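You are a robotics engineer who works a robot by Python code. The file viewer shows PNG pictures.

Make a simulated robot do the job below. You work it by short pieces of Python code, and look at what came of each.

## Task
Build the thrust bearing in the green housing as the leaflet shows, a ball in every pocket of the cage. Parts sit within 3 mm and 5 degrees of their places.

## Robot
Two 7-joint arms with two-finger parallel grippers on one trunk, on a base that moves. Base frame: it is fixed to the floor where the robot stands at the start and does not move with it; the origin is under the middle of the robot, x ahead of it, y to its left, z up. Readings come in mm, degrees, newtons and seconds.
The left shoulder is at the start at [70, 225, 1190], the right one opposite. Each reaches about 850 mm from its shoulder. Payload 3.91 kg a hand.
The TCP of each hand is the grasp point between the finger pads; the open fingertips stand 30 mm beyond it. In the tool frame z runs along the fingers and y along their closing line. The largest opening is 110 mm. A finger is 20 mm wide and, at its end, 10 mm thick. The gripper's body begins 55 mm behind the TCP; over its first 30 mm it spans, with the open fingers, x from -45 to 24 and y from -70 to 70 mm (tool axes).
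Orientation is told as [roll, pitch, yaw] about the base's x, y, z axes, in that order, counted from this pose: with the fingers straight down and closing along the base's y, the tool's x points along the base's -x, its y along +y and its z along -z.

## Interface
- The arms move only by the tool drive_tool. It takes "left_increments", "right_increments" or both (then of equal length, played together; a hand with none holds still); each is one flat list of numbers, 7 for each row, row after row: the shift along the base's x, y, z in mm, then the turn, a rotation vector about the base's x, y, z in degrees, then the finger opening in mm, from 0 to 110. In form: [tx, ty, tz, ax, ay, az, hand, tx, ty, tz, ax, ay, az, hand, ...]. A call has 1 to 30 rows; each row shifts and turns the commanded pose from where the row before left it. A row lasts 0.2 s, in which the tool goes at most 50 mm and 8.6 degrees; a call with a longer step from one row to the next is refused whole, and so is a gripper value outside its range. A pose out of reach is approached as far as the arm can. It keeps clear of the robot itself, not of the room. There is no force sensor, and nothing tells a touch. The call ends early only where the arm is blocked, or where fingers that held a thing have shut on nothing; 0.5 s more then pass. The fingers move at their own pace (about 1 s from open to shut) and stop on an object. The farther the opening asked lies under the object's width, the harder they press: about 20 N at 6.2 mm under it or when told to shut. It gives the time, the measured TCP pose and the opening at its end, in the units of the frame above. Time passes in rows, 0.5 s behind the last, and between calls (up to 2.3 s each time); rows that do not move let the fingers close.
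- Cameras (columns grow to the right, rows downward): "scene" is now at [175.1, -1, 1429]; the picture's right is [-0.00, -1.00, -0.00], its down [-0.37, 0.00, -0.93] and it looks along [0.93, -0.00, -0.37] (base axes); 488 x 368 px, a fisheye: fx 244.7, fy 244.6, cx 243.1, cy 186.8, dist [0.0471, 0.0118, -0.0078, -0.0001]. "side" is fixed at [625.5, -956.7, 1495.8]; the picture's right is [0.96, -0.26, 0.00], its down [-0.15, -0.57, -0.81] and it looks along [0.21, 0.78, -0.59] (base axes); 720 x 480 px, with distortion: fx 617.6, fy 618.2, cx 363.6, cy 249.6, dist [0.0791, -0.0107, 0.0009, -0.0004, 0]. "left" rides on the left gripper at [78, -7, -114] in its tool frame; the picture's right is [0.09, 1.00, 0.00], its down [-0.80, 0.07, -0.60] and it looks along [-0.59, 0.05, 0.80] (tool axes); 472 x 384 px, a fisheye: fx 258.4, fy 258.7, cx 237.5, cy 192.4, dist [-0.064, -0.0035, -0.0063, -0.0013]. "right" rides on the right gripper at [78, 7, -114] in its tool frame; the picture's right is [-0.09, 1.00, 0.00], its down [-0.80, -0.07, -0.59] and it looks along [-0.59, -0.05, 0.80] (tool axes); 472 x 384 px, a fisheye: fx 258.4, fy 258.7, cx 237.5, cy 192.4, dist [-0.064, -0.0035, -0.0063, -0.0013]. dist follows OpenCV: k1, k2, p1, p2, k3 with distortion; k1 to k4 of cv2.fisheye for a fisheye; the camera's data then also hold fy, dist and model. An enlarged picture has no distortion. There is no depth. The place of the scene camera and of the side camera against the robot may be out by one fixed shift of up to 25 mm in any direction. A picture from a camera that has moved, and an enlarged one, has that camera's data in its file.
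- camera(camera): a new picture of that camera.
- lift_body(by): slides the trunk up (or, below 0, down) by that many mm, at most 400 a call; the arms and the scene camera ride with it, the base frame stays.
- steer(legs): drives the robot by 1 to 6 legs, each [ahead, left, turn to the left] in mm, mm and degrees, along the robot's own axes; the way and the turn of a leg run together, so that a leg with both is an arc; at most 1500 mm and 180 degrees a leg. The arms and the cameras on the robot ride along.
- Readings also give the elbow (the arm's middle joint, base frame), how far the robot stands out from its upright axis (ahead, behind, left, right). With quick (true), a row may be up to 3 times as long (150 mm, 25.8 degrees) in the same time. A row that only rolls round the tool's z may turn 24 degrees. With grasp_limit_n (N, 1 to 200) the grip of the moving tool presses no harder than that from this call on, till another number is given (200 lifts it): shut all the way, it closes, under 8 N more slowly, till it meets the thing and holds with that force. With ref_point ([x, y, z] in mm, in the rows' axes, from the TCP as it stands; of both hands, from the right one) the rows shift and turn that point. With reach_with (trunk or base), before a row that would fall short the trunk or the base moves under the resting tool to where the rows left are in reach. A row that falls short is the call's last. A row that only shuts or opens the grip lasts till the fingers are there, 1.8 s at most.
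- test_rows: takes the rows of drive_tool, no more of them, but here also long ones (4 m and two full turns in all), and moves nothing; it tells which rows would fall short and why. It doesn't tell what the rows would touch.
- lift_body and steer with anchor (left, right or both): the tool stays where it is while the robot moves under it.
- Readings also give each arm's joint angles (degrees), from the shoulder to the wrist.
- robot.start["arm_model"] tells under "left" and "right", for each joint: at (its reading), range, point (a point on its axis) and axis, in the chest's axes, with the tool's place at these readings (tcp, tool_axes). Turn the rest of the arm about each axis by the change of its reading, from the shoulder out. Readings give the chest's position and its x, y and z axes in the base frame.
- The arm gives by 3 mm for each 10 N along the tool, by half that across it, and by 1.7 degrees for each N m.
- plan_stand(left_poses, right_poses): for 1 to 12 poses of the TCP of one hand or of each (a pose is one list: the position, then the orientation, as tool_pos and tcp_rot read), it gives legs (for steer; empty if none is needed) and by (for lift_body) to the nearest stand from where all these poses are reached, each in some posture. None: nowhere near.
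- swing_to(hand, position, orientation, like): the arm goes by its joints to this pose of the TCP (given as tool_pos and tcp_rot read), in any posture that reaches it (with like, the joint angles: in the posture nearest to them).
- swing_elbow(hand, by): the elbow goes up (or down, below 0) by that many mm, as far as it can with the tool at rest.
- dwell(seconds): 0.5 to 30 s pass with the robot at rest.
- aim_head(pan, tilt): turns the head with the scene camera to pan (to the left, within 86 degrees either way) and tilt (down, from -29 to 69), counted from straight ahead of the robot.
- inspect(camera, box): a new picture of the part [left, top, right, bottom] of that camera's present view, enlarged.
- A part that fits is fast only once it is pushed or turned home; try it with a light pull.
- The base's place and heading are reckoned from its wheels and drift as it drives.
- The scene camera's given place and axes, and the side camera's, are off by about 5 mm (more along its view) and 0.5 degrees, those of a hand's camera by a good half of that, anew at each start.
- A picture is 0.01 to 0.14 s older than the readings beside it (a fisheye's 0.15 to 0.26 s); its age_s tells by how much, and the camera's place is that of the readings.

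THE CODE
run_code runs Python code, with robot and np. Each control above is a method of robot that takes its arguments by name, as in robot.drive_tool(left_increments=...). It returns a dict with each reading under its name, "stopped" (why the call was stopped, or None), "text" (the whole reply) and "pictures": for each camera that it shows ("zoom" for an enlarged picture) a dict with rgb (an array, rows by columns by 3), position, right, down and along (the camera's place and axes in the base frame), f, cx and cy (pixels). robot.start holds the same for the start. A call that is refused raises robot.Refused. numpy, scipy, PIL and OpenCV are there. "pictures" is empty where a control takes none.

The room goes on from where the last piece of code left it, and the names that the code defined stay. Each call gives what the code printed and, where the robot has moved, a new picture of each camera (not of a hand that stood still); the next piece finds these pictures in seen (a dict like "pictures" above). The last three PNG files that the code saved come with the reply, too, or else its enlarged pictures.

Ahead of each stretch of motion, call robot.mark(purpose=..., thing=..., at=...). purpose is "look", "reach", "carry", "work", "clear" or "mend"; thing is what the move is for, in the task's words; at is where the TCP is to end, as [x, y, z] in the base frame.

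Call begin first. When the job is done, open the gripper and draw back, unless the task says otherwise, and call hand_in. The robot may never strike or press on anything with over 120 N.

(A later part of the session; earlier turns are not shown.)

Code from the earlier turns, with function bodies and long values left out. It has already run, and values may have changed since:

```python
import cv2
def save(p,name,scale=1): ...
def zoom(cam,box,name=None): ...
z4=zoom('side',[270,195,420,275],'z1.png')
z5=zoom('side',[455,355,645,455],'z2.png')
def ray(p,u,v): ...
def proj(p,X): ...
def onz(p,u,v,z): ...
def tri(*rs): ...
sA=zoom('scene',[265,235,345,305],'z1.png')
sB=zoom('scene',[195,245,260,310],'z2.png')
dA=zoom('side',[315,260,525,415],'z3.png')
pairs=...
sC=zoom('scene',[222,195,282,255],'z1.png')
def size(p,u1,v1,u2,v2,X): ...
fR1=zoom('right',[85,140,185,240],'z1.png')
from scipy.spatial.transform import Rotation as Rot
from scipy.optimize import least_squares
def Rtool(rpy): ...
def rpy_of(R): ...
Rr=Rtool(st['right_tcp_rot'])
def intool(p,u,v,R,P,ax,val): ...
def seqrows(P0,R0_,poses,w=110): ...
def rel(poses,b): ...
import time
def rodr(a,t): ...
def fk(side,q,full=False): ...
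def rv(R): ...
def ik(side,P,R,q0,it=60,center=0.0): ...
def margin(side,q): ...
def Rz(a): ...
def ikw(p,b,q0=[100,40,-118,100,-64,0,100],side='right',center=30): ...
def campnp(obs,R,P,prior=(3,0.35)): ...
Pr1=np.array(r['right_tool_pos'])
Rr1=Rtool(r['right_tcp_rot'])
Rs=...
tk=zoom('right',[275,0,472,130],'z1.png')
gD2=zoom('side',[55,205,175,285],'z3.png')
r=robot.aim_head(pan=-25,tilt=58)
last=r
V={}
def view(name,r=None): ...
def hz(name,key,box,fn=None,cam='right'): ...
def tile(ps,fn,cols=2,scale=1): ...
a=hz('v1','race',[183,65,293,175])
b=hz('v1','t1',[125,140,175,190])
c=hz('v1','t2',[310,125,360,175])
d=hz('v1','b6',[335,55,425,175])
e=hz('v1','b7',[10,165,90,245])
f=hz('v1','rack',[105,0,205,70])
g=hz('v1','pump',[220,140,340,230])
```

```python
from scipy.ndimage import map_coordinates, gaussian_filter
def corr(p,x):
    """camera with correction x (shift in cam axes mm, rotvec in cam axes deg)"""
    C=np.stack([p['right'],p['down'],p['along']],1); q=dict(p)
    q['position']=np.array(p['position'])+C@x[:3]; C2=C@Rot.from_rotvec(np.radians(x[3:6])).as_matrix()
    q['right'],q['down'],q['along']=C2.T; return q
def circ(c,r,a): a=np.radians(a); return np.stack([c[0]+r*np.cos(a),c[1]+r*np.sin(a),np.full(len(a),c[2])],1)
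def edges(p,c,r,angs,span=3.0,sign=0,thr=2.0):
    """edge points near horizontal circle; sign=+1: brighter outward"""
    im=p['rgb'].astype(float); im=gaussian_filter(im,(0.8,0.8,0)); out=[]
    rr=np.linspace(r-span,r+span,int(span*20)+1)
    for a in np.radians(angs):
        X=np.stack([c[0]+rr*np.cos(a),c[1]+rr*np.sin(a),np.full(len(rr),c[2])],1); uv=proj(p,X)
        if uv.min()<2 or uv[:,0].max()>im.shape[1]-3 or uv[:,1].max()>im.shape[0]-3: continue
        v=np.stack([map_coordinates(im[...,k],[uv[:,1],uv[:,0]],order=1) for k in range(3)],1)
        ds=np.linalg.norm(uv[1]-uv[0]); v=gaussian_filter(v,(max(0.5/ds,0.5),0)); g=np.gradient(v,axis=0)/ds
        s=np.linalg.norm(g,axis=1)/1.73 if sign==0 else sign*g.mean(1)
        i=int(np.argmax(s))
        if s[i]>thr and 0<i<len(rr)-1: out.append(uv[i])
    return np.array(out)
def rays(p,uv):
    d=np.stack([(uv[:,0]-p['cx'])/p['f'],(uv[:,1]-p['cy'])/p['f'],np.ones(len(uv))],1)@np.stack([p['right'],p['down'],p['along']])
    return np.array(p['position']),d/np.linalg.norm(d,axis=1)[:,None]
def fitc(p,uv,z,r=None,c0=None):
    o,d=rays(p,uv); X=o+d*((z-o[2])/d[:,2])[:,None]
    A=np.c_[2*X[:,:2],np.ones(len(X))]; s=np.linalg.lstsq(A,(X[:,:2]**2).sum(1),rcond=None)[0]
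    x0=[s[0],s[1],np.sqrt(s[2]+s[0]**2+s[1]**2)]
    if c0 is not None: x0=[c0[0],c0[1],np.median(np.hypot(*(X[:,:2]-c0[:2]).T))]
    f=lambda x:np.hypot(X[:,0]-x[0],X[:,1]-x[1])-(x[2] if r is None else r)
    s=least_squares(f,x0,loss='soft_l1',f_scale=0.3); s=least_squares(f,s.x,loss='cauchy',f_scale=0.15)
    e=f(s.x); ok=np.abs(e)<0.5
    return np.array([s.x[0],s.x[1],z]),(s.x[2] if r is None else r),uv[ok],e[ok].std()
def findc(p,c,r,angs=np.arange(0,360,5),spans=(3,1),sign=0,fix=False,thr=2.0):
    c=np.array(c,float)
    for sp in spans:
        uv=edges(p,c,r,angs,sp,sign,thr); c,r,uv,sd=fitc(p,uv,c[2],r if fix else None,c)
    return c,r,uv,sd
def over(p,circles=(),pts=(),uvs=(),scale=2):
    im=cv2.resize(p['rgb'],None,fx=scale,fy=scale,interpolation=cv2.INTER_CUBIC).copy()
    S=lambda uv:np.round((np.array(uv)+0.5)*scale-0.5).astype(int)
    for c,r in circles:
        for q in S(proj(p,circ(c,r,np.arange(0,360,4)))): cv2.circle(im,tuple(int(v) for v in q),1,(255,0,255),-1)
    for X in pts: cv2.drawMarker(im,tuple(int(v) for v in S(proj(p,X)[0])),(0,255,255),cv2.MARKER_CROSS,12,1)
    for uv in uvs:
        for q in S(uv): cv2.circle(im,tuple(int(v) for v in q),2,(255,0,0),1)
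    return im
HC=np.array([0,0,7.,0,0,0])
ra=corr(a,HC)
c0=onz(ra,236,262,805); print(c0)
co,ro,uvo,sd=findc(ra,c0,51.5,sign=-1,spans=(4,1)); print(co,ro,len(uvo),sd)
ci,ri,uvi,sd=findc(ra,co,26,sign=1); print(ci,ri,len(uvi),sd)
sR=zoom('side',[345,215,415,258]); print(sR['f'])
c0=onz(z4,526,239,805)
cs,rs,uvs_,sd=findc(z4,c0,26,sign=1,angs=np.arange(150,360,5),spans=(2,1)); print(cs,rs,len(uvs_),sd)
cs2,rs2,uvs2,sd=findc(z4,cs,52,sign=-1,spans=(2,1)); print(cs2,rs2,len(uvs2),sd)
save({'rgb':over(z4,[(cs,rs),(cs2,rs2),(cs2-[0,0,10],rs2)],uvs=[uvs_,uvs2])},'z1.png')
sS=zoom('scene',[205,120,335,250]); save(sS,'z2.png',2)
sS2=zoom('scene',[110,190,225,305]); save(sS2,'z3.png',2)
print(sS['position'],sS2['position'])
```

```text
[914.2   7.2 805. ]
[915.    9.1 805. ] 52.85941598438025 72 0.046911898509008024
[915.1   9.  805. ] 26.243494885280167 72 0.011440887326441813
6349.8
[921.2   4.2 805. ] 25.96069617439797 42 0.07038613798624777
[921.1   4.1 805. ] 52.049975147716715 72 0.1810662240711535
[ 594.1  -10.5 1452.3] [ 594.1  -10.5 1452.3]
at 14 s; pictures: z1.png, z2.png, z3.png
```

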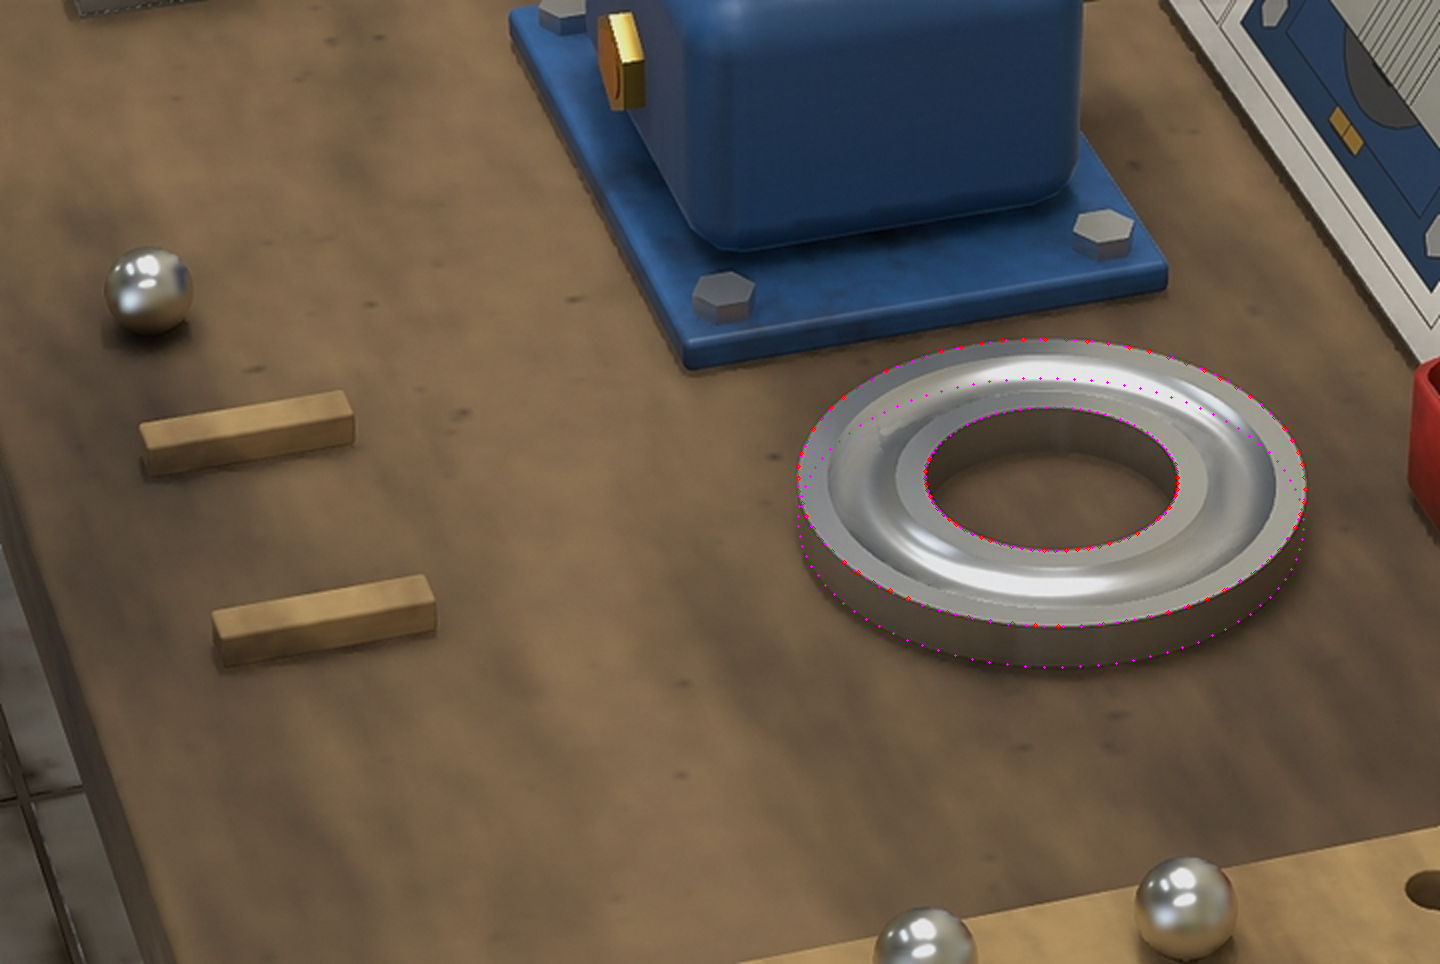

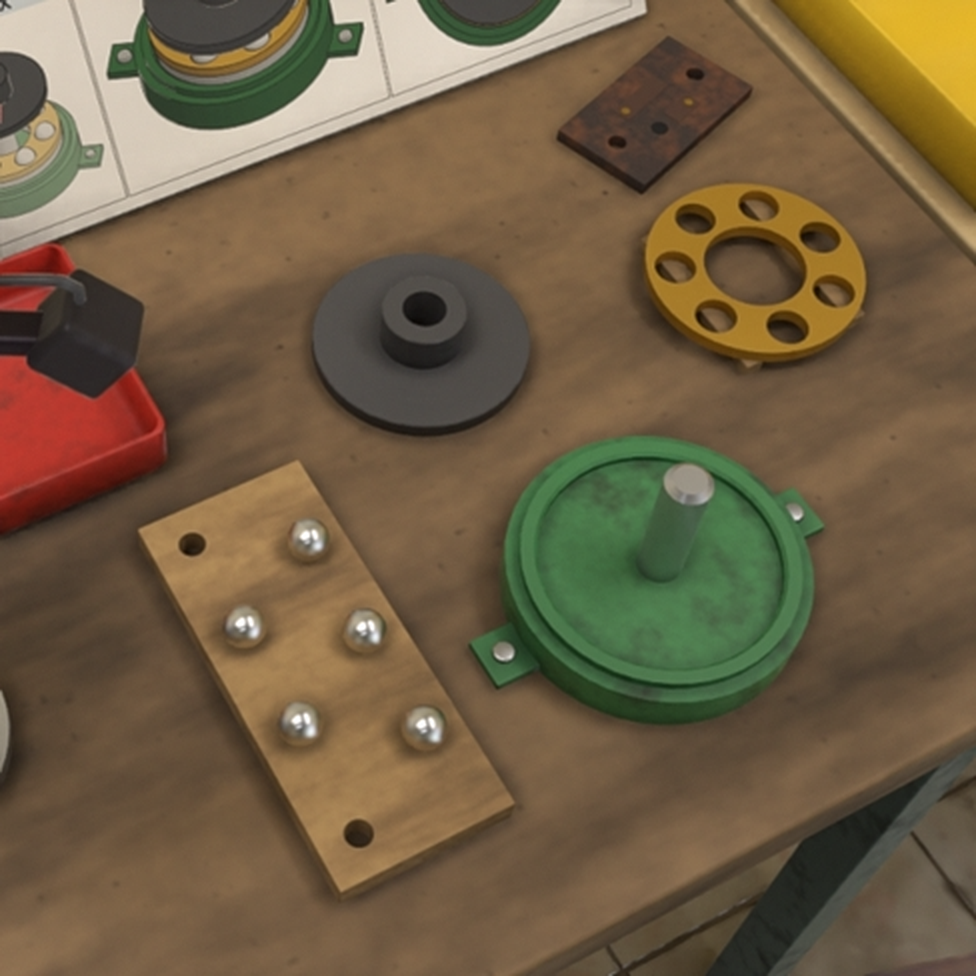

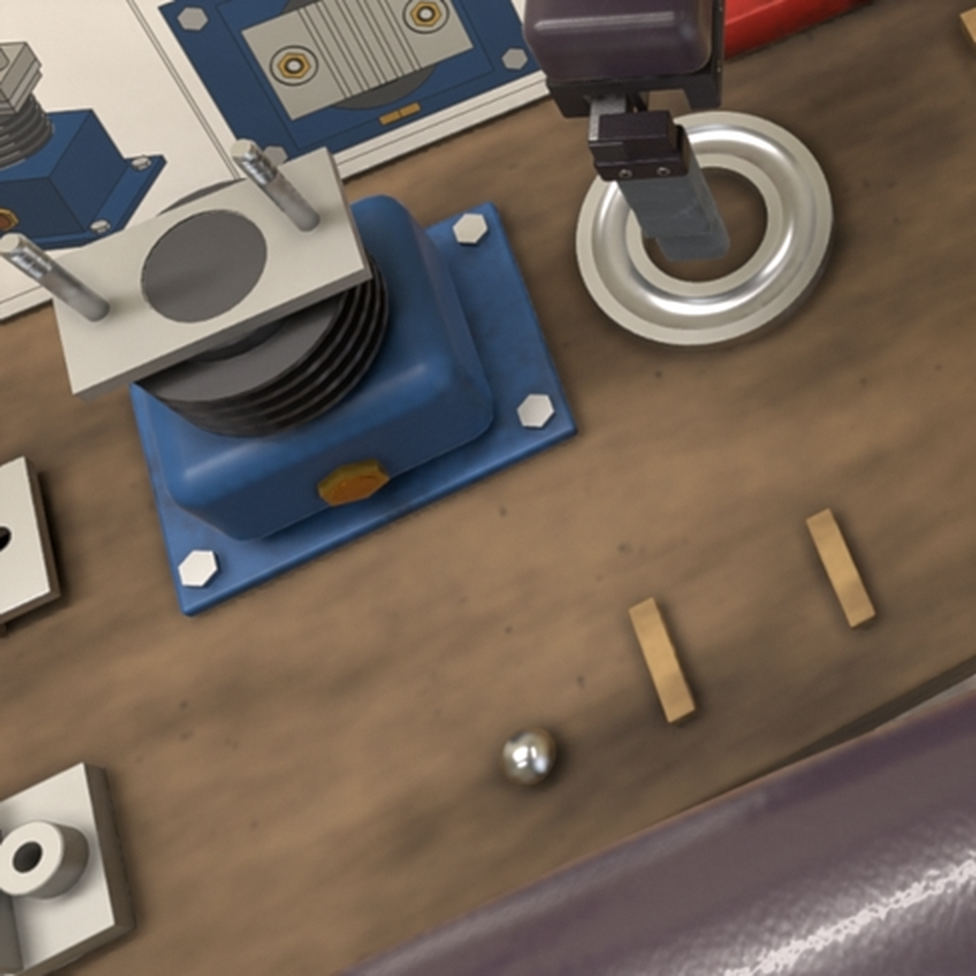

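```python
print(sR['position'],sR['along'])
OB=[]  # (group, view, pic, uv, landmark, sigma_px)
def ob(g,v,p,d,s=1.0,sc=1,off=(0,0)):
    for k,uv in d.items(): OB.append((g,v,p,np.array([[(uv[0]+0.5)/sc-0.5-off[0],(uv[1]+0.5)/sc-0.5-off[1]]]),k,s))
for k,(A_,B_) in pairs.items():
    if B_ and k!='race': ob('scene0',None,A_[0],{k:A_[1:]}); ob('side',None,B_[0],{k:B_[1:]})
ob('scene0',None,sC,{'b7':(231,211.5)}); ob('scene0',None,sA,{'screwL':(234,261)})
ob('side',None,dA,{'screwR':(349,428)}); ob('side',None,z5,{'cage':(229,258)})
ob('scene1',None,sS,{'pin':(689,482),'cap':(424,308),'b1':(424,728),'b2':(364.5,630.5),'b3':(308.5,540),'b4':(299.5,723.5),'b5':(244.5,626.5),'h1':(358.5,833),'h2':(192,544),'c1':(514,804),'c2':(340,892),'c3':(138,530),'c4':(299,460),'screwL':(504,650),'screwR':(795,511),'cage':(755,265)},sc=2,s=0.7)
ob('scene1',None,sS2,{'b6':(529,756),'bolt1':(535.5,410),'bolt2':(470,229),'s1':(670,722),'s2':(828,509)},sc=2,s=0.7)
ob('hand','v1',V['v1']['pics']['b6'],{'b6':(185,418),'s1':(202,320),'s2':(61,190)})
ob('hand','v1',V['v1']['pics']['b7'],{'b7':(712,195.5)},off=(472,0))
ob('hand','v1',V['v1']['pics']['rack'],{'b5':(375,549),'h2':(239,681),'c3':(240,789)},off=(0,472),s=1.5)
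ob('hand','v1',V['v1']['pics']['pump'],{'bolt1':(792,644.5),'bolt2':(550.5,746)},off=(472,472))
CB=[] # circles (group, view, pic, uv, centre landmark, radius name)
CB+=[('hand','v1',a,uvo,'race','race_o'),('hand','v1',a,uvi,'race','race_i'),('side',None,z4,uvs2,'race','race_o'),('side',None,z4,uvs_,'race','race_i')]
ob('scene0',None,sB,{'race':(328.5,139.5)})
TB=[] # tool-fixed points seen: (group, view, pic, uv, tool point, sigma mm)
def tb(g,v,p,uv,X,s,sc=1,off=(0,0)): TB.append((g,v,p,np.array([[(uv[0]+0.5)/sc-0.5-off[0],(uv[1]+0.5)/sc-0.5-off[1]]]),np.array(X,float),s))
t1=V['v1']['pics']['t1'];t2=V['v1']['pics']['t2']
tb('hand','v1',t1,(387,234),(10,-54.9,30),0.4,1.5);tb('hand','v1',t1,(481,517),(-10,-54.9,30),0.4,1.5)
tb('hand','v1',t2,(971,249),(10,54.9,30),0.4,1.5,(472,0));tb('hand','v1',t2,(927,547),(-10,54.9,30),0.4,1.5,(472,0))
LM={};RAD={'race_o':52,'race_i':26};CAM={'hand':HC.copy()};VN={}
def pcam(g,v,p,CAM_=None,VN_=None):
    CAM_=CAM_ or CAM; VN_=VN if VN_ is None else VN_
    x=CAM_.get(g,np.zeros(6))
    if g=='hand' and v in VN_: x=x+VN_[v]
    return corr(p,x)
def BA(verbose=True,tips=1.0):
    gs=sorted({o[0] for o in OB+CB}); vs=sorted({o[1] for o in OB+CB if o[0]=='hand'}); ls=sorted({o[4] for o in OB+CB}); rs=sorted({o[5] for o in CB})
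    for l in ls:
        if l not in LM:
            R_=[rays(pcam(o[0],o[1],o[2]),o[3].mean(0)[None]) for o in OB+CB if o[4]==l]; LM[l]=tri(*[(o,d[0]) for o,d in R_])[0]
    x0=np.r_[np.concatenate([CAM.get(g,np.zeros(6)) for g in gs]),np.concatenate([VN.get(v,np.zeros(6)) for v in vs]),np.concatenate([LM[l] for l in ls]),[RAD[r] for r in rs]]
    def un(x):
        i=0;C={};N={};L={}
        for g in gs: C[g]=x[i:i+6];i+=6
        for v in vs: N[v]=x[i:i+6];i+=6
        for l in ls: L[l]=x[i:i+3];i+=3
        return C,N,L,dict(zip(rs,x[i:]))
    def pre(o):
        p=o[2];uv=o[3]; d=np.stack([(uv[:,0]-p['cx'])/p['f'],(uv[:,1]-p['cy'])/p['f'],np.ones(len(uv))],1); n=np.linalg.norm(d,axis=1)
        return np.array(p['position']),np.stack([p['right'],p['down'],p['along']],1),d/n[:,None],p['f']*n.mean()**1.5
    PO=[pre(o) for o in OB];PC=[pre(o) for o in CB];PT=[pre(o) for o in TB]
    def res(x,show=False):
        C,N,L,Rd=un(x); out=[]; cache={}
        def get(o,pp):
            k=(o[0],o[1])
            if k not in cache:
                y=C[o[0]]+(N[o[1]] if o[0]=='hand' and o[1] in N else 0); cache[k]=(y[:3],cv2.Rodrigues(np.radians(y[3:]))[0])
            t,R=cache[k]; return pp[0]+pp[1]@t,pp[2]@(pp[1]@R).T
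        for o,pp in zip(OB,PO):
            c,d=get(o,pp); w=L[o[4]]-c; n=np.sqrt(w@w); e=(w/n-d[0])*n; out.append(e/np.hypot(o[5]*n/pp[3],0.15))
            if show and np.linalg.norm(out[-1])>2.5: print('  big',o[0],o[1],o[4],np.linalg.norm(e).round(2))
        for o,pp in zip(CB,PC):
            c,d=get(o,pp); l=L[o[4]]; X=c+d*((l[2]-c[2])/d[:,2])[:,None]; e=np.hypot(X[:,0]-l[0],X[:,1]-l[1])-Rd[o[5]]
            out.append(e/(0.06 if o[0]=='hand' else 0.2)*np.sqrt(5/len(e)))
            if show and np.abs(e).mean()>0.15: print('  circ',o[0],o[1],o[5],e.mean().round(2),e.std().round(2))
        for o,pp in zip(TB,PT):
            c,d=get(o,pp); w=V[o[1]]['P']+V[o[1]]['R']@o[4]-c; n=np.sqrt(w@w); e=(w/n-d[0])*n; out.append(e/o[5]*(tips if o[0]=='hand' else 1))
            if show: print('  tip',o[0],o[1],V[o[1]]['R'].T@e)
        for g in gs: out.append(C[g]/(np.array([3,3,8,.35,.35,.35]) if g=='hand' else np.array([15,15,20,.7,.7,.7])))
        for v in vs: out.append(N[v]/np.array([.35,.35,.35,.07,.07,.07]))
        return np.concatenate(out)
    s=least_squares(res,x0,loss='soft_l1',f_scale=2,max_nfev=30); C,N,L,Rd=un(s.x); CAM.update(C);VN.update(N);LM.update(L);RAD.update(Rd)
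    sd=un(np.sqrt(np.diag(np.linalg.inv(s.jac.T@s.jac))))
    if verbose:
        res(s.x,True)
        with np.printoptions(precision=2):
            for g in gs: print(g,C[g],'+-',sd[0][g])
            for v in vs: print(v,N[v])
        for l in ls: print(l,L[l],'+-',sd[2][l])
        print({k:round(float(v),2) for k,v in Rd.items()})
t=time.time();BA();print(time.time()-t)
gD3=zoom('side',[330,130,435,200]); save(gD3,'z1.png',2)
```

```text
[ 625.5 -956.7 1495.8] [ 0.2  0.8 -0.6]
  tip hand v1 [ 0.2 -0.   0.1]
  tip hand v1 [-0.   0.1  0. ]
  tip hand v1 [0.2 0.  0.1]
  tip hand v1 [-0.4 -0.1 -0.2]
hand [ 0.75 -1.57  6.88 -0.1  -0.22  0.11] +- [0.63 0.57 0.7  0.16 0.18 0.16]
scene0 [ 3.39 -0.97 -7.39 -0.01  0.25 -0.06] +- [ 4.26  3.69 12.04  0.2   0.24  0.18]
scene1 [ 7.87  0.3  -6.71 -0.07  0.27 -0.07] +- [4.15 3.87 7.42 0.3  0.32 0.21]
side [-7.96 -2.34 12.7   0.13  0.05 -0.35] +- [ 3.95  3.98 14.89  0.13  0.19  0.15]
v1 [ 0.01 -0.02  0.01 -0.   -0.01  0.  ]
b1 [ 821.8 -193.5  821.9] +- [1.1 1.8 3.9]
b2 [ 871.3 -191.4  822. ] +- [0.9 1.8 3.9]
b3 [ 920.7 -189.3  821.8] +- [1.2 1.7 3.9]
b4 [ 844.8 -149.1  821.5] +- [0.9 1.2 3.9]
b5 [ 894.2 -147.   821.6] +- [0.7 1.1 3.9]
b6 [748.6 123.6 809.8] +- [2.  3.3 4. ]
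b7 [1263.   -49.4  809.3] +- [12.1  1.5  7.8]
bolt1 [865.7  88.3 813.5] +- [0.6 2.7 4. ]
bolt2 [950.8  92.6 812.8] +- [1.4 2.8 4. ]
c1 [ 780.5 -212.9  814.2] +- [1.6 2.1 4. ]
c2 [ 777.2 -134.1  813.7] +- [1.6 1.1 4. ]
c3 [ 960.2 -125.9  813.7] +- [1.5 0.9 4. ]
c4 [ 963.7 -205.4  813.8] +- [1.7 2.  4. ]
cage [ 972.6 -451.9  814.3] +- [2.2 5.7 4.3]
cap [1005.6 -288.5  829.7] +- [2.4 3.2 3.9]
h1 [ 795.6 -151.3  814.2] +- [1.4 1.3 4. ]
h2 [ 943.5 -144.4  814. ] +- [1.3 1.1 4. ]
pin [ 847.5 -318.3  886.9] +- [1.3 3.6 3. ]
race [913.7   5.7 811.4] +- [0.8 1.4 4. ]
s1 [738.8  76.4 808.3] +- [2.1 2.6 4. ]
s2 [785.4  -0.3 807.4] +- [1.4 1.4 4.1]
screwL [ 844.5 -244.2  808.1] +- [1.5 2.6 4.4]
screwR [ 850.6 -394.4  808.4] +- [1.4 4.8 4.2]
{'race_i': 25.55, 'race_o': 51.46}
2.2179441452026367
at 14 s; pictures: z1.png
```

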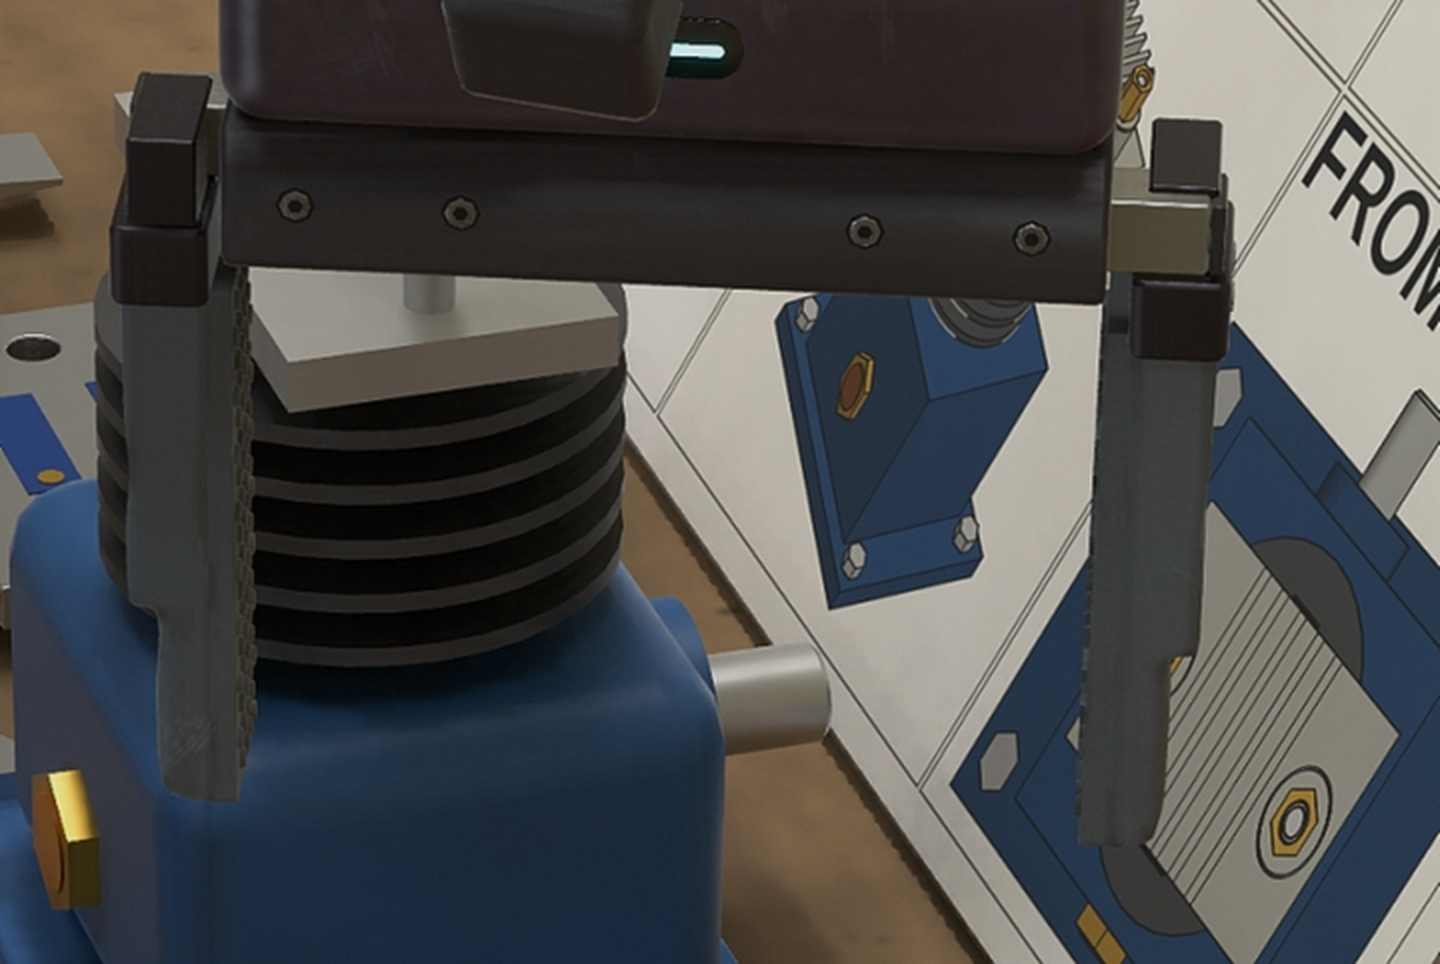

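```python
tb('side','v1',gD3,(238,801),(10,54.9,30),0.5,2);tb('side','v1',gD3,(1079,841),(10,-54.9,30),0.5,2)
BA(False); print(LM['race'],RAD,CAM)
from scipy.spatial.transform import Slerp
def cur(): return np.array(last['right_tool_pos']),Rtool(last['right_tcp_rot'])
W=[110.]
def brief(r):
    print('t',r['time'],'stop',r['stopped'],'pos',r['right_tool_pos'],'rot',r['right_tcp_rot'],'w',r['right_width'],'q',r['right_joint angles'],'chest',r['chest position'])
def mkrows(wps,step=35,astep=7.5,blend=25,w=None,start=None,ease=True):
    """wps: list of (pos, R or rpy or None); smooth rows through them"""
    P,R=start or cur(); Ps=[P];Rs=[R]
    for p,r_ in wps:
        Ps.append(np.array(p,float)); Rs.append(Rs[-1] if r_ is None else (Rtool(r_) if np.ndim(r_)==1 else r_))
    seg=[max(np.linalg.norm(Ps[i+1]-Ps[i]),np.degrees(np.linalg.norm(rv(Rs[i+1]@Rs[i].T)))*step/astep,1e-3) for i in range(len(Ps)-1)]
    s=np.r_[0,np.cumsum(seg)]; L=s[-1]; Ps=np.array(Ps); sl=Slerp(s,Rot.from_matrix(Rs))
    lin=lambda u:np.array([np.interp(u,s,Ps[:,k]) for k in range(3)])
    def pos(u):
        for i in range(1,len(s)-1):
            b=min(blend,seg[i-1]/2,seg[i]/2)
            if abs(u-s[i])<b:
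                t=(u-s[i]+b)/(2*b); return (1-t)**2*lin(s[i]-b)+2*t*(1-t)*Ps[i]+t*t*lin(s[i]+b)
        return lin(u)
    n=1
    while True:
        wt=np.minimum(1,np.minimum(np.arange(1,n+1)/2,np.arange(n,0,-1)/3)) if ease else np.ones(n)
        if wt.sum()*step>=L: break
        n+=1
    us=np.minimum(np.cumsum(wt)/wt.sum()*L,L); rows=[];path=[]
    for u in us:
        Pn=pos(u);Rn=sl(u).as_matrix(); rows.append(list(Pn-P)+list(np.degrees(Rot.from_matrix(Rn@R.T).as_rotvec()))+[W[0] if w is None else w]);P,R=Pn,Rn;path.append((P,R))
    return np.array(rows),path
def play(rows,**k):
    global last
    rows=np.array(rows,float); assert len(rows)<=30,len(rows)
    r=robot.drive_tool(right_increments=[float(x) for x in rows.ravel()],**k); last=r; W[0]=float(rows[-1,6]); brief(r); return r
def go(wps,test=True,**k):
    kk={x:k.pop(x) for x in ('grasp_limit_n','reach_with') if x in k}
    rows,path=mkrows(wps,**k)
    if test:
        t=robot.test_rows(right_increments=[float(x) for x in rows.ravel()])['text']
        assert 'every row' in t,t
    return play(rows,**kk)
def nudge(d,n=1,w=None,rot=(0,0,0),**k):
    return play([list(np.array(d,float)/n)+list(np.array(rot,float)/n)+[W[0] if w is None else w]]*n,**k)
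def zat(name,key,X,rad,cam='right',g='hand'):
    """enlarged picture round the world point X (radius rad mm)"""
    p=pcam(g,None,robot.camera(camera=cam)['pictures'][cam]); X=np.array(X,float)
    uv=proj(p,np.vstack([circ(X,rad,np.arange(0,360,30)),X+[0,0,min(rad,10)],X-[0,0,min(rad,10)]])); H,Wd=p['rgb'].shape[:2]
    box=[max(0,uv[:,0].min()),max(0,uv[:,1].min()),min(Wd,uv[:,0].max()),min(H,uv[:,1].max())]
    z=zoom(cam,[int(round(b)) for b in box])
    if name: V[name]['pics'][key]=z
    return z
c=LM['race']
robot.mark(purpose='reach',thing='bearing race',at=[float(c[0]),float(c[1]),835.])
go([([c[0],c[1],866],[0,0,70])],step=30)
view('v2')
a2=zat('v2','race',c,58); b2=zat('v2','b6',LM['b6'],25); c2=zat('v2','h2',LM['s2'],40)
save({'rgb':over(pcam('hand',None,a2),[(c,RAD['race_o']),(c,RAD['race_i'])])},'z1.png')
tile([over(pcam('hand',None,p),pts=[LM[k] for k in ('b6','s1','s2')]) for p in (b2,c2)],'z2.png')
print(V['v2']['R'].T@(a2['position']-V['v2']['P']))
```

```text
[913.6   5.6 811.6] {'race_o': np.float64(51.391245506795315), 'race_i': np.float64(25.518294524400677)} {'hand': array([ 0.8, -1.6,  6.9, -0.1, -0.2,  0.1]), 'scene0': array([ 3.1, -0.8, -6.5, -0. ,  0.3, -0.1]), 'scene1': array([ 7.9,  0.5, -6.2, -0.1,  0.3, -0. ]), 'side': array([-8.9, -2.5, 14. ,  0.1,  0.1, -0.4])}
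t 15.1 stop None pos [913.6, 3.9, 865.7] rot [0.1, -0.1, 69.9] w 109.8 q [91.4, 8.9, -120.7, 87.2, -59.6, 2.5, 98.8] chest [466.5, 26.0, 1279.0]
[  77.2    8.3 -114.7]
at 15 s; pictures: scene, right, side, z1.png, z2.png
```

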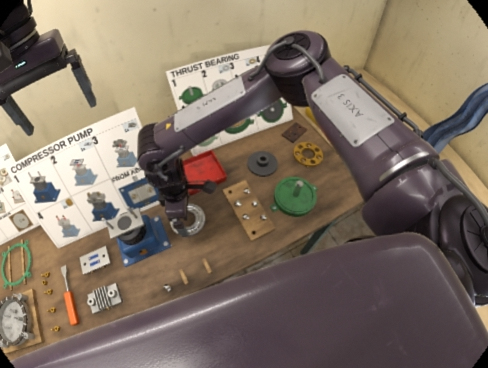

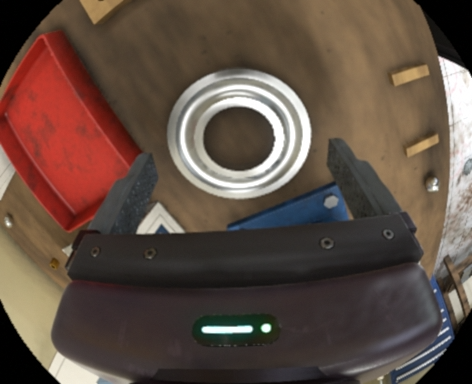

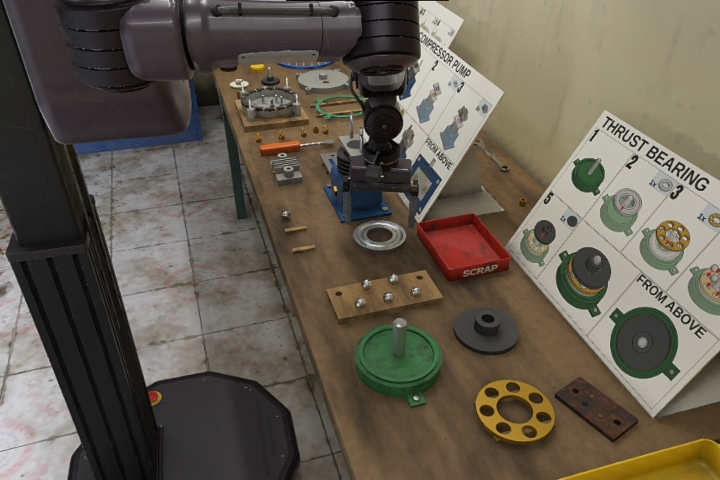

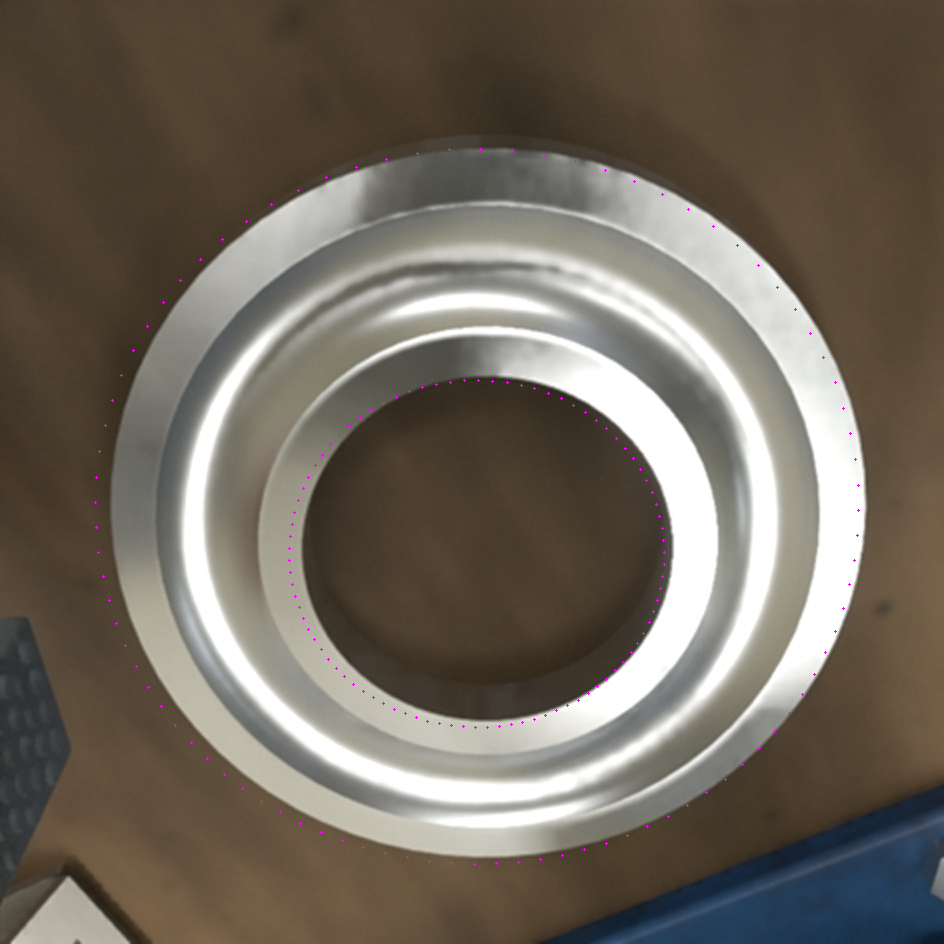

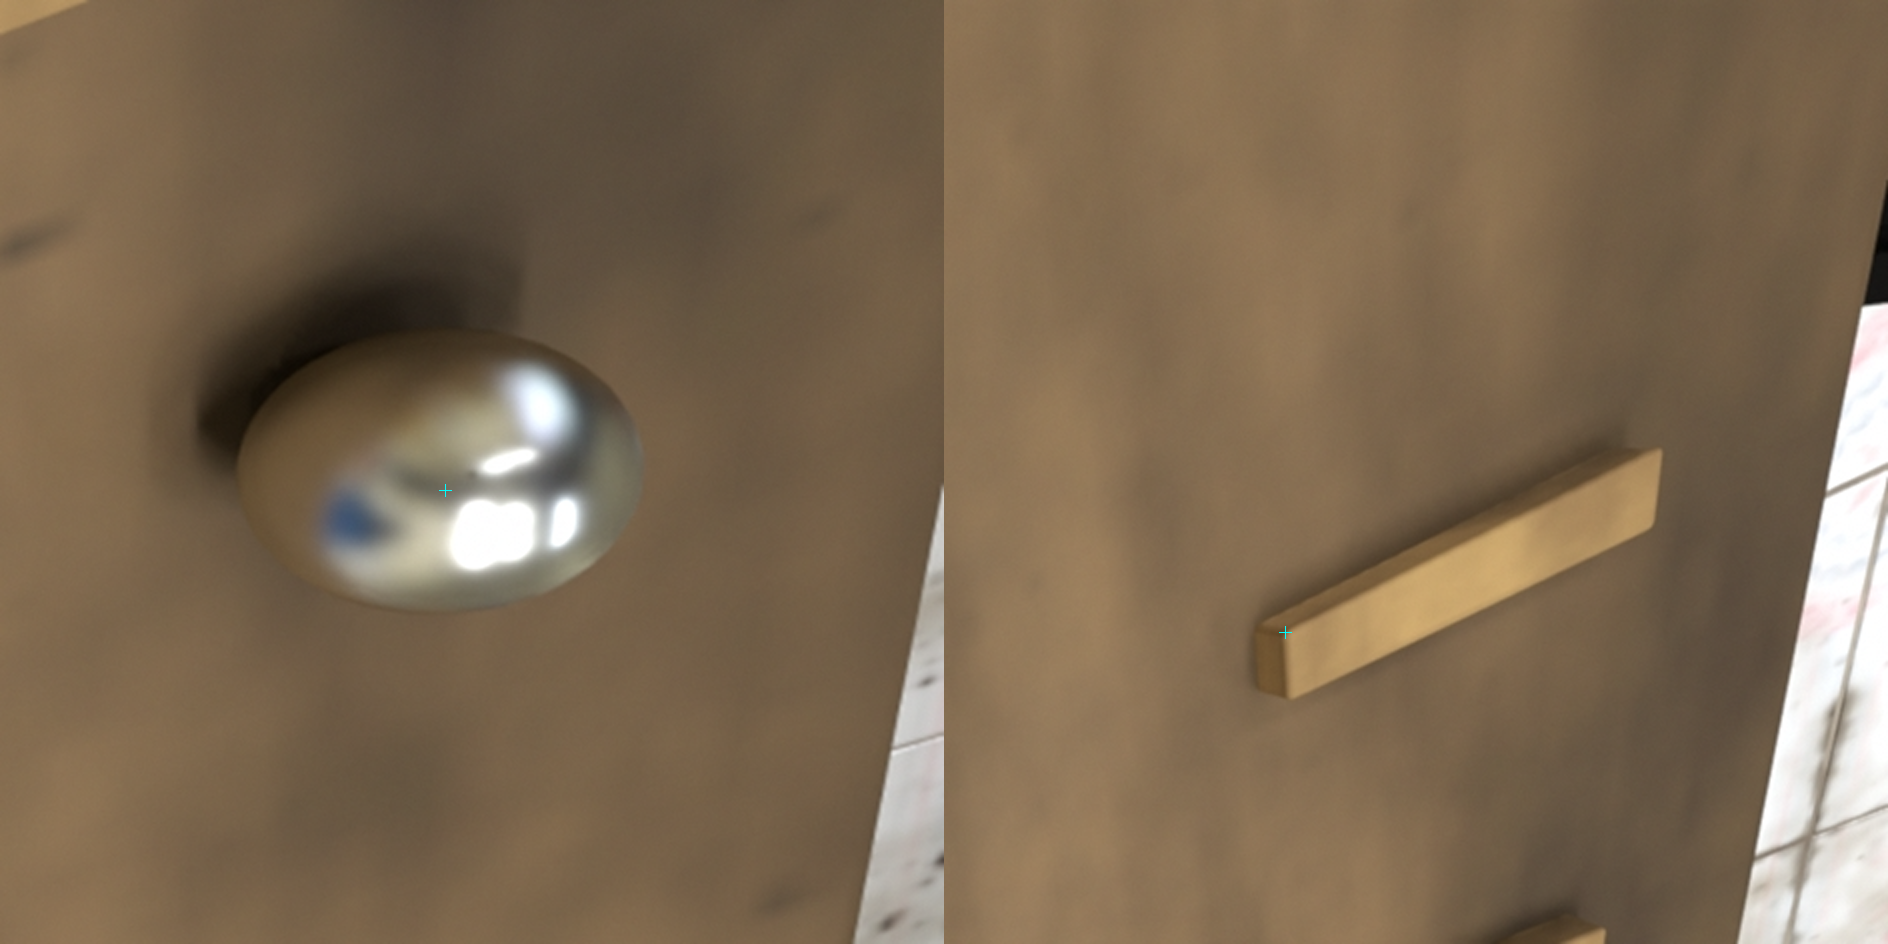

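```python
MP=np.array([78.,7,-114]); 
MR=Rot.from_matrix([Rr.T@np.stack([fR1['right'],fR1['down'],fR1['along']],1)]+[V[v]['R'].T@np.stack([V[v]['pics']['race'][k] for k in('right','down','along')],1) for v in('v1','v2')])
print(np.degrees((MR*MR.mean().inv()).as_rotvec()).round(2).tolist()); MR=MR.mean().as_matrix()
def rigid(p,P,R):
    p['position']=P+R@MP; p['right'],p['down'],p['along']=(R@MR).T; return p
def fuse(v,p):
    Rc=np.stack([p['right'],p['down'],p['along']],1)@MR.T
    R=Rot.from_matrix([v['R'],Rc]).mean().as_matrix(); v['Pread']=v['P'].copy(); v['Pcam']=np.array(p['position'])-R@MP
    v['P']=(v['Pread']+v['Pcam'])/2; v['R']=R
for n in('v1','v2'):
    fuse(V[n],V[n]['pics']['race']); print(n,V[n]['Pread'],V[n]['Pcam'],fk('right',V[n]['q'])[0])
    for p in V[n]['pics'].values(): rigid(p,V[n]['P'],V[n]['R'])
CV=['v2']
def view(name):
    r=last; V[name]=v=dict(P=np.array(r['right_tool_pos']),R=Rtool(r['right_tcp_rot']),w=r['right_width'],q=np.array(r['right_joint angles']),pics={})
    p=robot.camera(camera='right')['pictures']['right']; fuse(v,p); v['full']=rigid(dict(p),v['P'],v['R']); CV[0]=name; return v
V['v2']['full']=rigid(dict(seen['right']),V['v2']['P'],V['v2']['R'])
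def hbox(key,box):
    v=V[CV[0]]; z=rigid(dict(zoom('right',[int(round(b)) for b in box])),v['P'],v['R']); v['pics'][key]=z; return z
def hat(key,X,rad):
    v=V[CV[0]]; p=pcam('hand',None,v['full']); X=np.array(X,float)
    uv=proj(p,np.vstack([circ(X,rad,np.arange(0,360,30)),X+[0,0,min(rad,10)],X-[0,0,min(rad,10)]]))
    return hbox(key,[max(0,uv[:,0].min()),max(0,uv[:,1].min()),min(472,uv[:,0].max()),min(384,uv[:,1].max())])
def H(p,v=None): return pcam('hand',v,p)
def tpose(v,N=None):
    """tool pose of view v with its fitted correction"""
    N=VN if N is None else N; P,R=V[v]['P'],V[v]['R']
    if v not in N: return P,R
    C=R@MR; c=P+R@MP; dR=C@cv2.Rodrigues(np.radians(N[v][3:]))[0]@C.T
    return c+C@N[v][:3]+dR@(P-c),dR@R
import inspect as _i
def BA(verbose=True,tips=1.0,show=None):
    gs=sorted({o[0] for o in OB+CB}); vs=sorted({o[1] for o in OB+CB if o[0]=='hand'}); ls=sorted({o[4] for o in OB+CB}); rs=sorted({o[5] for o in CB})
    for l in ls:
        if l not in LM:
            R_=[rays(pcam(o[0],o[1],o[2]),o[3].mean(0)[None]) for o in OB+CB if o[4]==l]; LM[l]=tri(*[(o,d[0]) for o,d in R_])[0]
    x0=np.r_[np.concatenate([CAM.get(g,np.zeros(6)) for g in gs]),np.concatenate([VN.get(v,np.zeros(6)) for v in vs]),np.concatenate([LM[l] for l in ls]),[RAD[r] for r in rs]]
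    def un(x):
        i=0;C={};N={};L={}
        for g in gs: C[g]=x[i:i+6];i+=6
        for v in vs: N[v]=x[i:i+6];i+=6
        for l in ls: L[l]=x[i:i+3];i+=3
        return C,N,L,dict(zip(rs,x[i:]))
    def pre(o):
        p=o[2];uv=o[3]; d=np.stack([(uv[:,0]-p['cx'])/p['f'],(uv[:,1]-p['cy'])/p['f'],np.ones(len(uv))],1); n=np.linalg.norm(d,axis=1)
        return np.array(p['position']),np.stack([p['right'],p['down'],p['along']],1),d/n[:,None],p['f']*n.mean()**1.5
    PO=[pre(o) for o in OB];PC=[pre(o) for o in CB];PT=[pre(o) for o in TB]
    def res(x,show=False):
        C,N,L,Rd=un(x); out=[]; cache={}
        def get(o,pp):
            k=(o[0],o[1])
            if k not in cache:
                y=C[o[0]]+(N[o[1]] if o[0]=='hand' and o[1] in N else 0); cache[k]=(y[:3],cv2.Rodrigues(np.radians(y[3:]))[0])
            t,R=cache[k]; return pp[0]+pp[1]@t,pp[2]@(pp[1]@R).T
        for o,pp in zip(OB,PO):
            c,d=get(o,pp); w=L[o[4]]-c; n=np.sqrt(w@w); e=(w/n-d[0])*n; out.append(e/np.hypot(o[5]*n/pp[3],0.15))
            if show and np.linalg.norm(out[-1])>2.5: print('  big',o[0],o[1],o[4],np.linalg.norm(e).round(2))
        for o,pp in zip(CB,PC):
            c,d=get(o,pp); l=L[o[4]]; X=c+d*((l[2]-c[2])/d[:,2])[:,None]; e=np.hypot(X[:,0]-l[0],X[:,1]-l[1])-Rd[o[5]]
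            out.append(e/(0.08 if o[0]=='hand' else 0.2)*np.sqrt(5/len(e)))
            if show and np.abs(e).mean()>0.15: print('  circ',o[0],o[1],o[5],e.mean().round(2),e.std().round(2))
        for o,pp in zip(TB,PT):
            c,d=get(o,pp); P,R=tpose(o[1],N); w=P+R@o[4]-c; n=np.sqrt(w@w); e=(w/n-d[0])*n; out.append(e/o[5]*(tips if o[0]=='hand' else 1))
            if show and np.linalg.norm(e)>0.5: print('  tip',o[0],o[1],R.T@e)
        for g in gs: out.append(C[g]/(np.array([3,3,8,.35,.35,.35]) if g=='hand' else np.array([15,15,20,.7,.7,.7])))
        for v in vs: out.append(N[v]/np.array([.55,.55,.55,.06,.06,.06])/V[v].get('loose',1))
        return np.concatenate(out)
    s=least_squares(res,x0,loss='soft_l1',f_scale=2,max_nfev=20); C,N,L,Rd=un(s.x); CAM.update(C);VN.update(N);LM.update(L);RAD.update(Rd)
    sd=un(np.sqrt(np.abs(np.diag(np.linalg.pinv(s.jac.T@s.jac)))))
    if verbose:
        res(s.x,True)
        with np.printoptions(precision=2):
            for g in gs: print(g,C[g],'+-',sd[0][g])
            for v in vs: print(v,N[v],tpose(v)[0],'read',V[v]['Pread']-tpose(v)[0],'cam',V[v]['Pcam']-tpose(v)[0])
        for l in (show or ls): print(l,L[l],'+-',sd[2][l])
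        print({k:round(float(v),2) for k,v in Rd.items()})
def addc(g,v,p,lm,rn,c=None,r=None,**k):
    c=LM[lm] if c is None else c; r=RAD[rn] if r is None else r
    c,r,uv,sd=findc(pcam(g,v,p),c,r,**k); print(lm,rn,c,round(r,2),len(uv),round(sd,2)); CB.append((g,v,p,uv,lm,rn)); LM.setdefault(lm,c); RAD.setdefault(rn,r); return c,r,uv
addc('hand','v2',a2,'race','race_o',sign=-1); addc('hand','v2',a2,'race','race_i',sign=1)
ob('hand','v2',b2,{'b6':(437,470)},sc=2,s=2); ob('hand','v2',c2,{'s2':(1288,631)},sc=2,off=(472,0),s=1.5)
BA(show=['race','b6','pin','b7'])
ps=[hat(k,LM[k],18) for k in('bolt1','c3','s1','b7')]
tile([over(H(p,'v2'),pts=[LM[k]],scale=1) for p,k in zip(ps,('bolt1','c3','s1','b7'))],'z1.png')
gD4=zoom('side',[335,195,430,258]); P,R=tpose('v2')
save({'rgb':over(pcam('side',None,gD4),[(LM['race'],RAD['race_o'])],pts=[P+R@[10,54.9,30],P+R@[10,-54.9,30]])},'z2.png')
print('race in tool',R.T@(LM['race']-P))
```

```text
[[-0.09, -0.05, 0.01], [-0.05, -0.13, -0.05], [0.14, 0.18, 0.04]]
v1 [902.6 -14.1 960.1] [904.3 -15.6 959.6] [ 434.   -38.7 -316.1]
v2 [913.6   3.9 865.7] [912.8   4.9 866.3] [ 445.3  -19.1 -408.8]
race race_o [912.2   5.3 811.6] 50.64 72 0.04
race race_i [912.2   5.3 811.6] 25.15 72 0.02
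  tip side v1 [-0.   0.5 -0. ]
hand [-1.31 -1.94  6.75 -0.06 -0.19  0.15] +- [0.49 0.41 0.56 0.13 0.15 0.14]
scene0 [ 3.06 -0.88 -9.01 -0.04  0.29 -0.11] +- [4.1  3.55 4.11 0.19 0.24 0.17]
scene1 [ 8.16  0.56 -7.22 -0.05  0.3  -0.07] +- [4.05 3.8  2.99 0.29 0.32 0.2 ]
side [-8.   -1.99  9.14  0.06  0.08 -0.34] +- [3.79 2.39 5.2  0.12 0.18 0.14]
v1 [ 0.04 -0.5   0.84  0.01  0.01 -0.01] [903.44 -14.72 958.89] read [-0.84  0.62  1.21] cam [ 0.86 -0.83  0.76]
v2 [-0.06  0.51 -0.82 -0.01 -0.01  0.  ] [913.23   4.29 866.98] read [ 0.37 -0.39 -1.28] cam [-0.47  0.58 -0.67]
race [914.5   5.2 809.5] +- [0.5 0.7 1. ]
b6 [748.7 123.5 807.9] +- [0.9 1.3 1.2]
pin [ 847.8 -319.8  885.7] +- [1.3 1.4 1.1]
b7 [1264.   -50.3  807.7] +- [10.3  1.5  6.7]
{'race_i': 25.63, 'race_o': 51.6}
race in tool [-1.3 -0.9 57.5]
at 15 s; pictures: z1.png, z2.png
```

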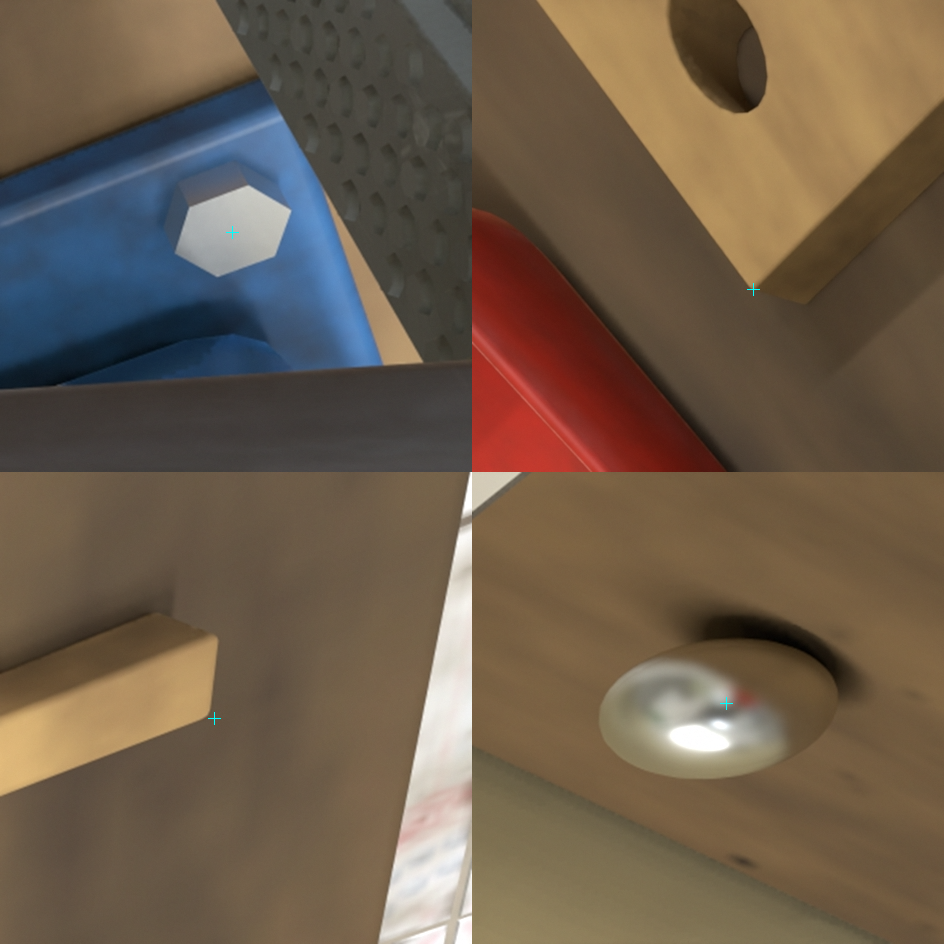

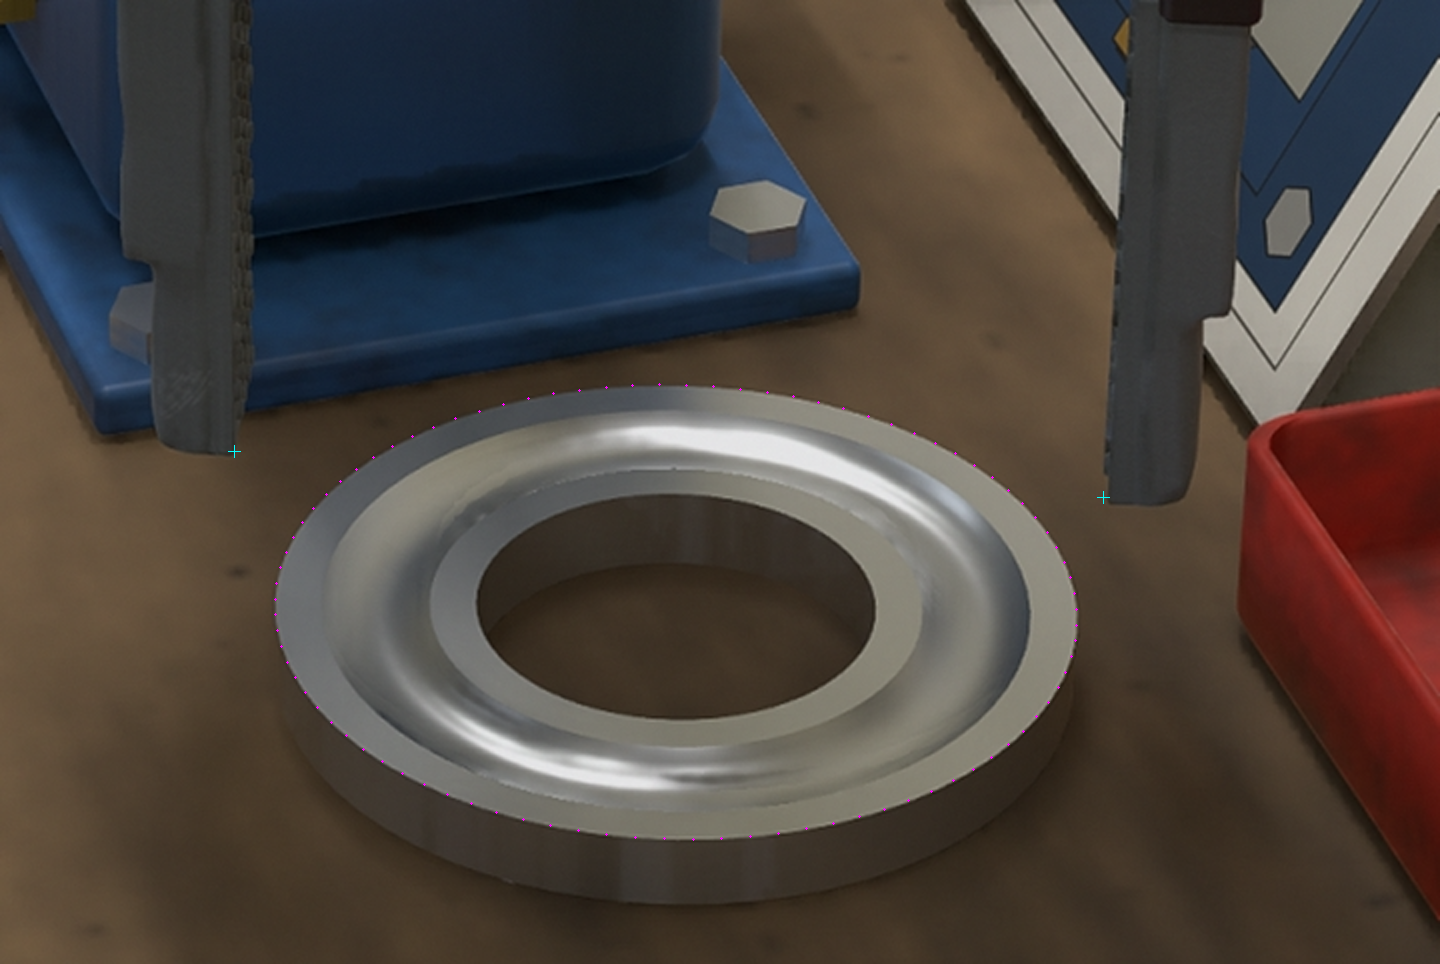

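```python
tb('side','v2',gD4,(233,454),(10,54.9,30),0.4,2);tb('side','v2',gD4,(1108,504),(10,-54.9,30),0.4,2)
ob('hand','v2',ps[0],{'bolt1':(233,231)},s=1.5);ob('hand','v2',ps[1],{'c3':(755,289)},off=(472,0),s=2);ob('hand','v2',ps[3],{'b7':(722,708)},off=(472,472),s=2)
hD=zoom('side',[340,312,460,412]); hS=zoom('scene',[265,172,325,222])
pin=LM['pin']
pd=pcam('side',None,hD); psn=pcam('scene1',None,hS)
cs=[([pin[0],pin[1],z],r) for z,r in[(826,53),(826,59)]]
save({'rgb':over(pd,cs)},'z1.png'); save({'rgb':over(psn,cs)},'z2.png')
```

```text
at 15 s; pictures: z1.png, z2.png
```

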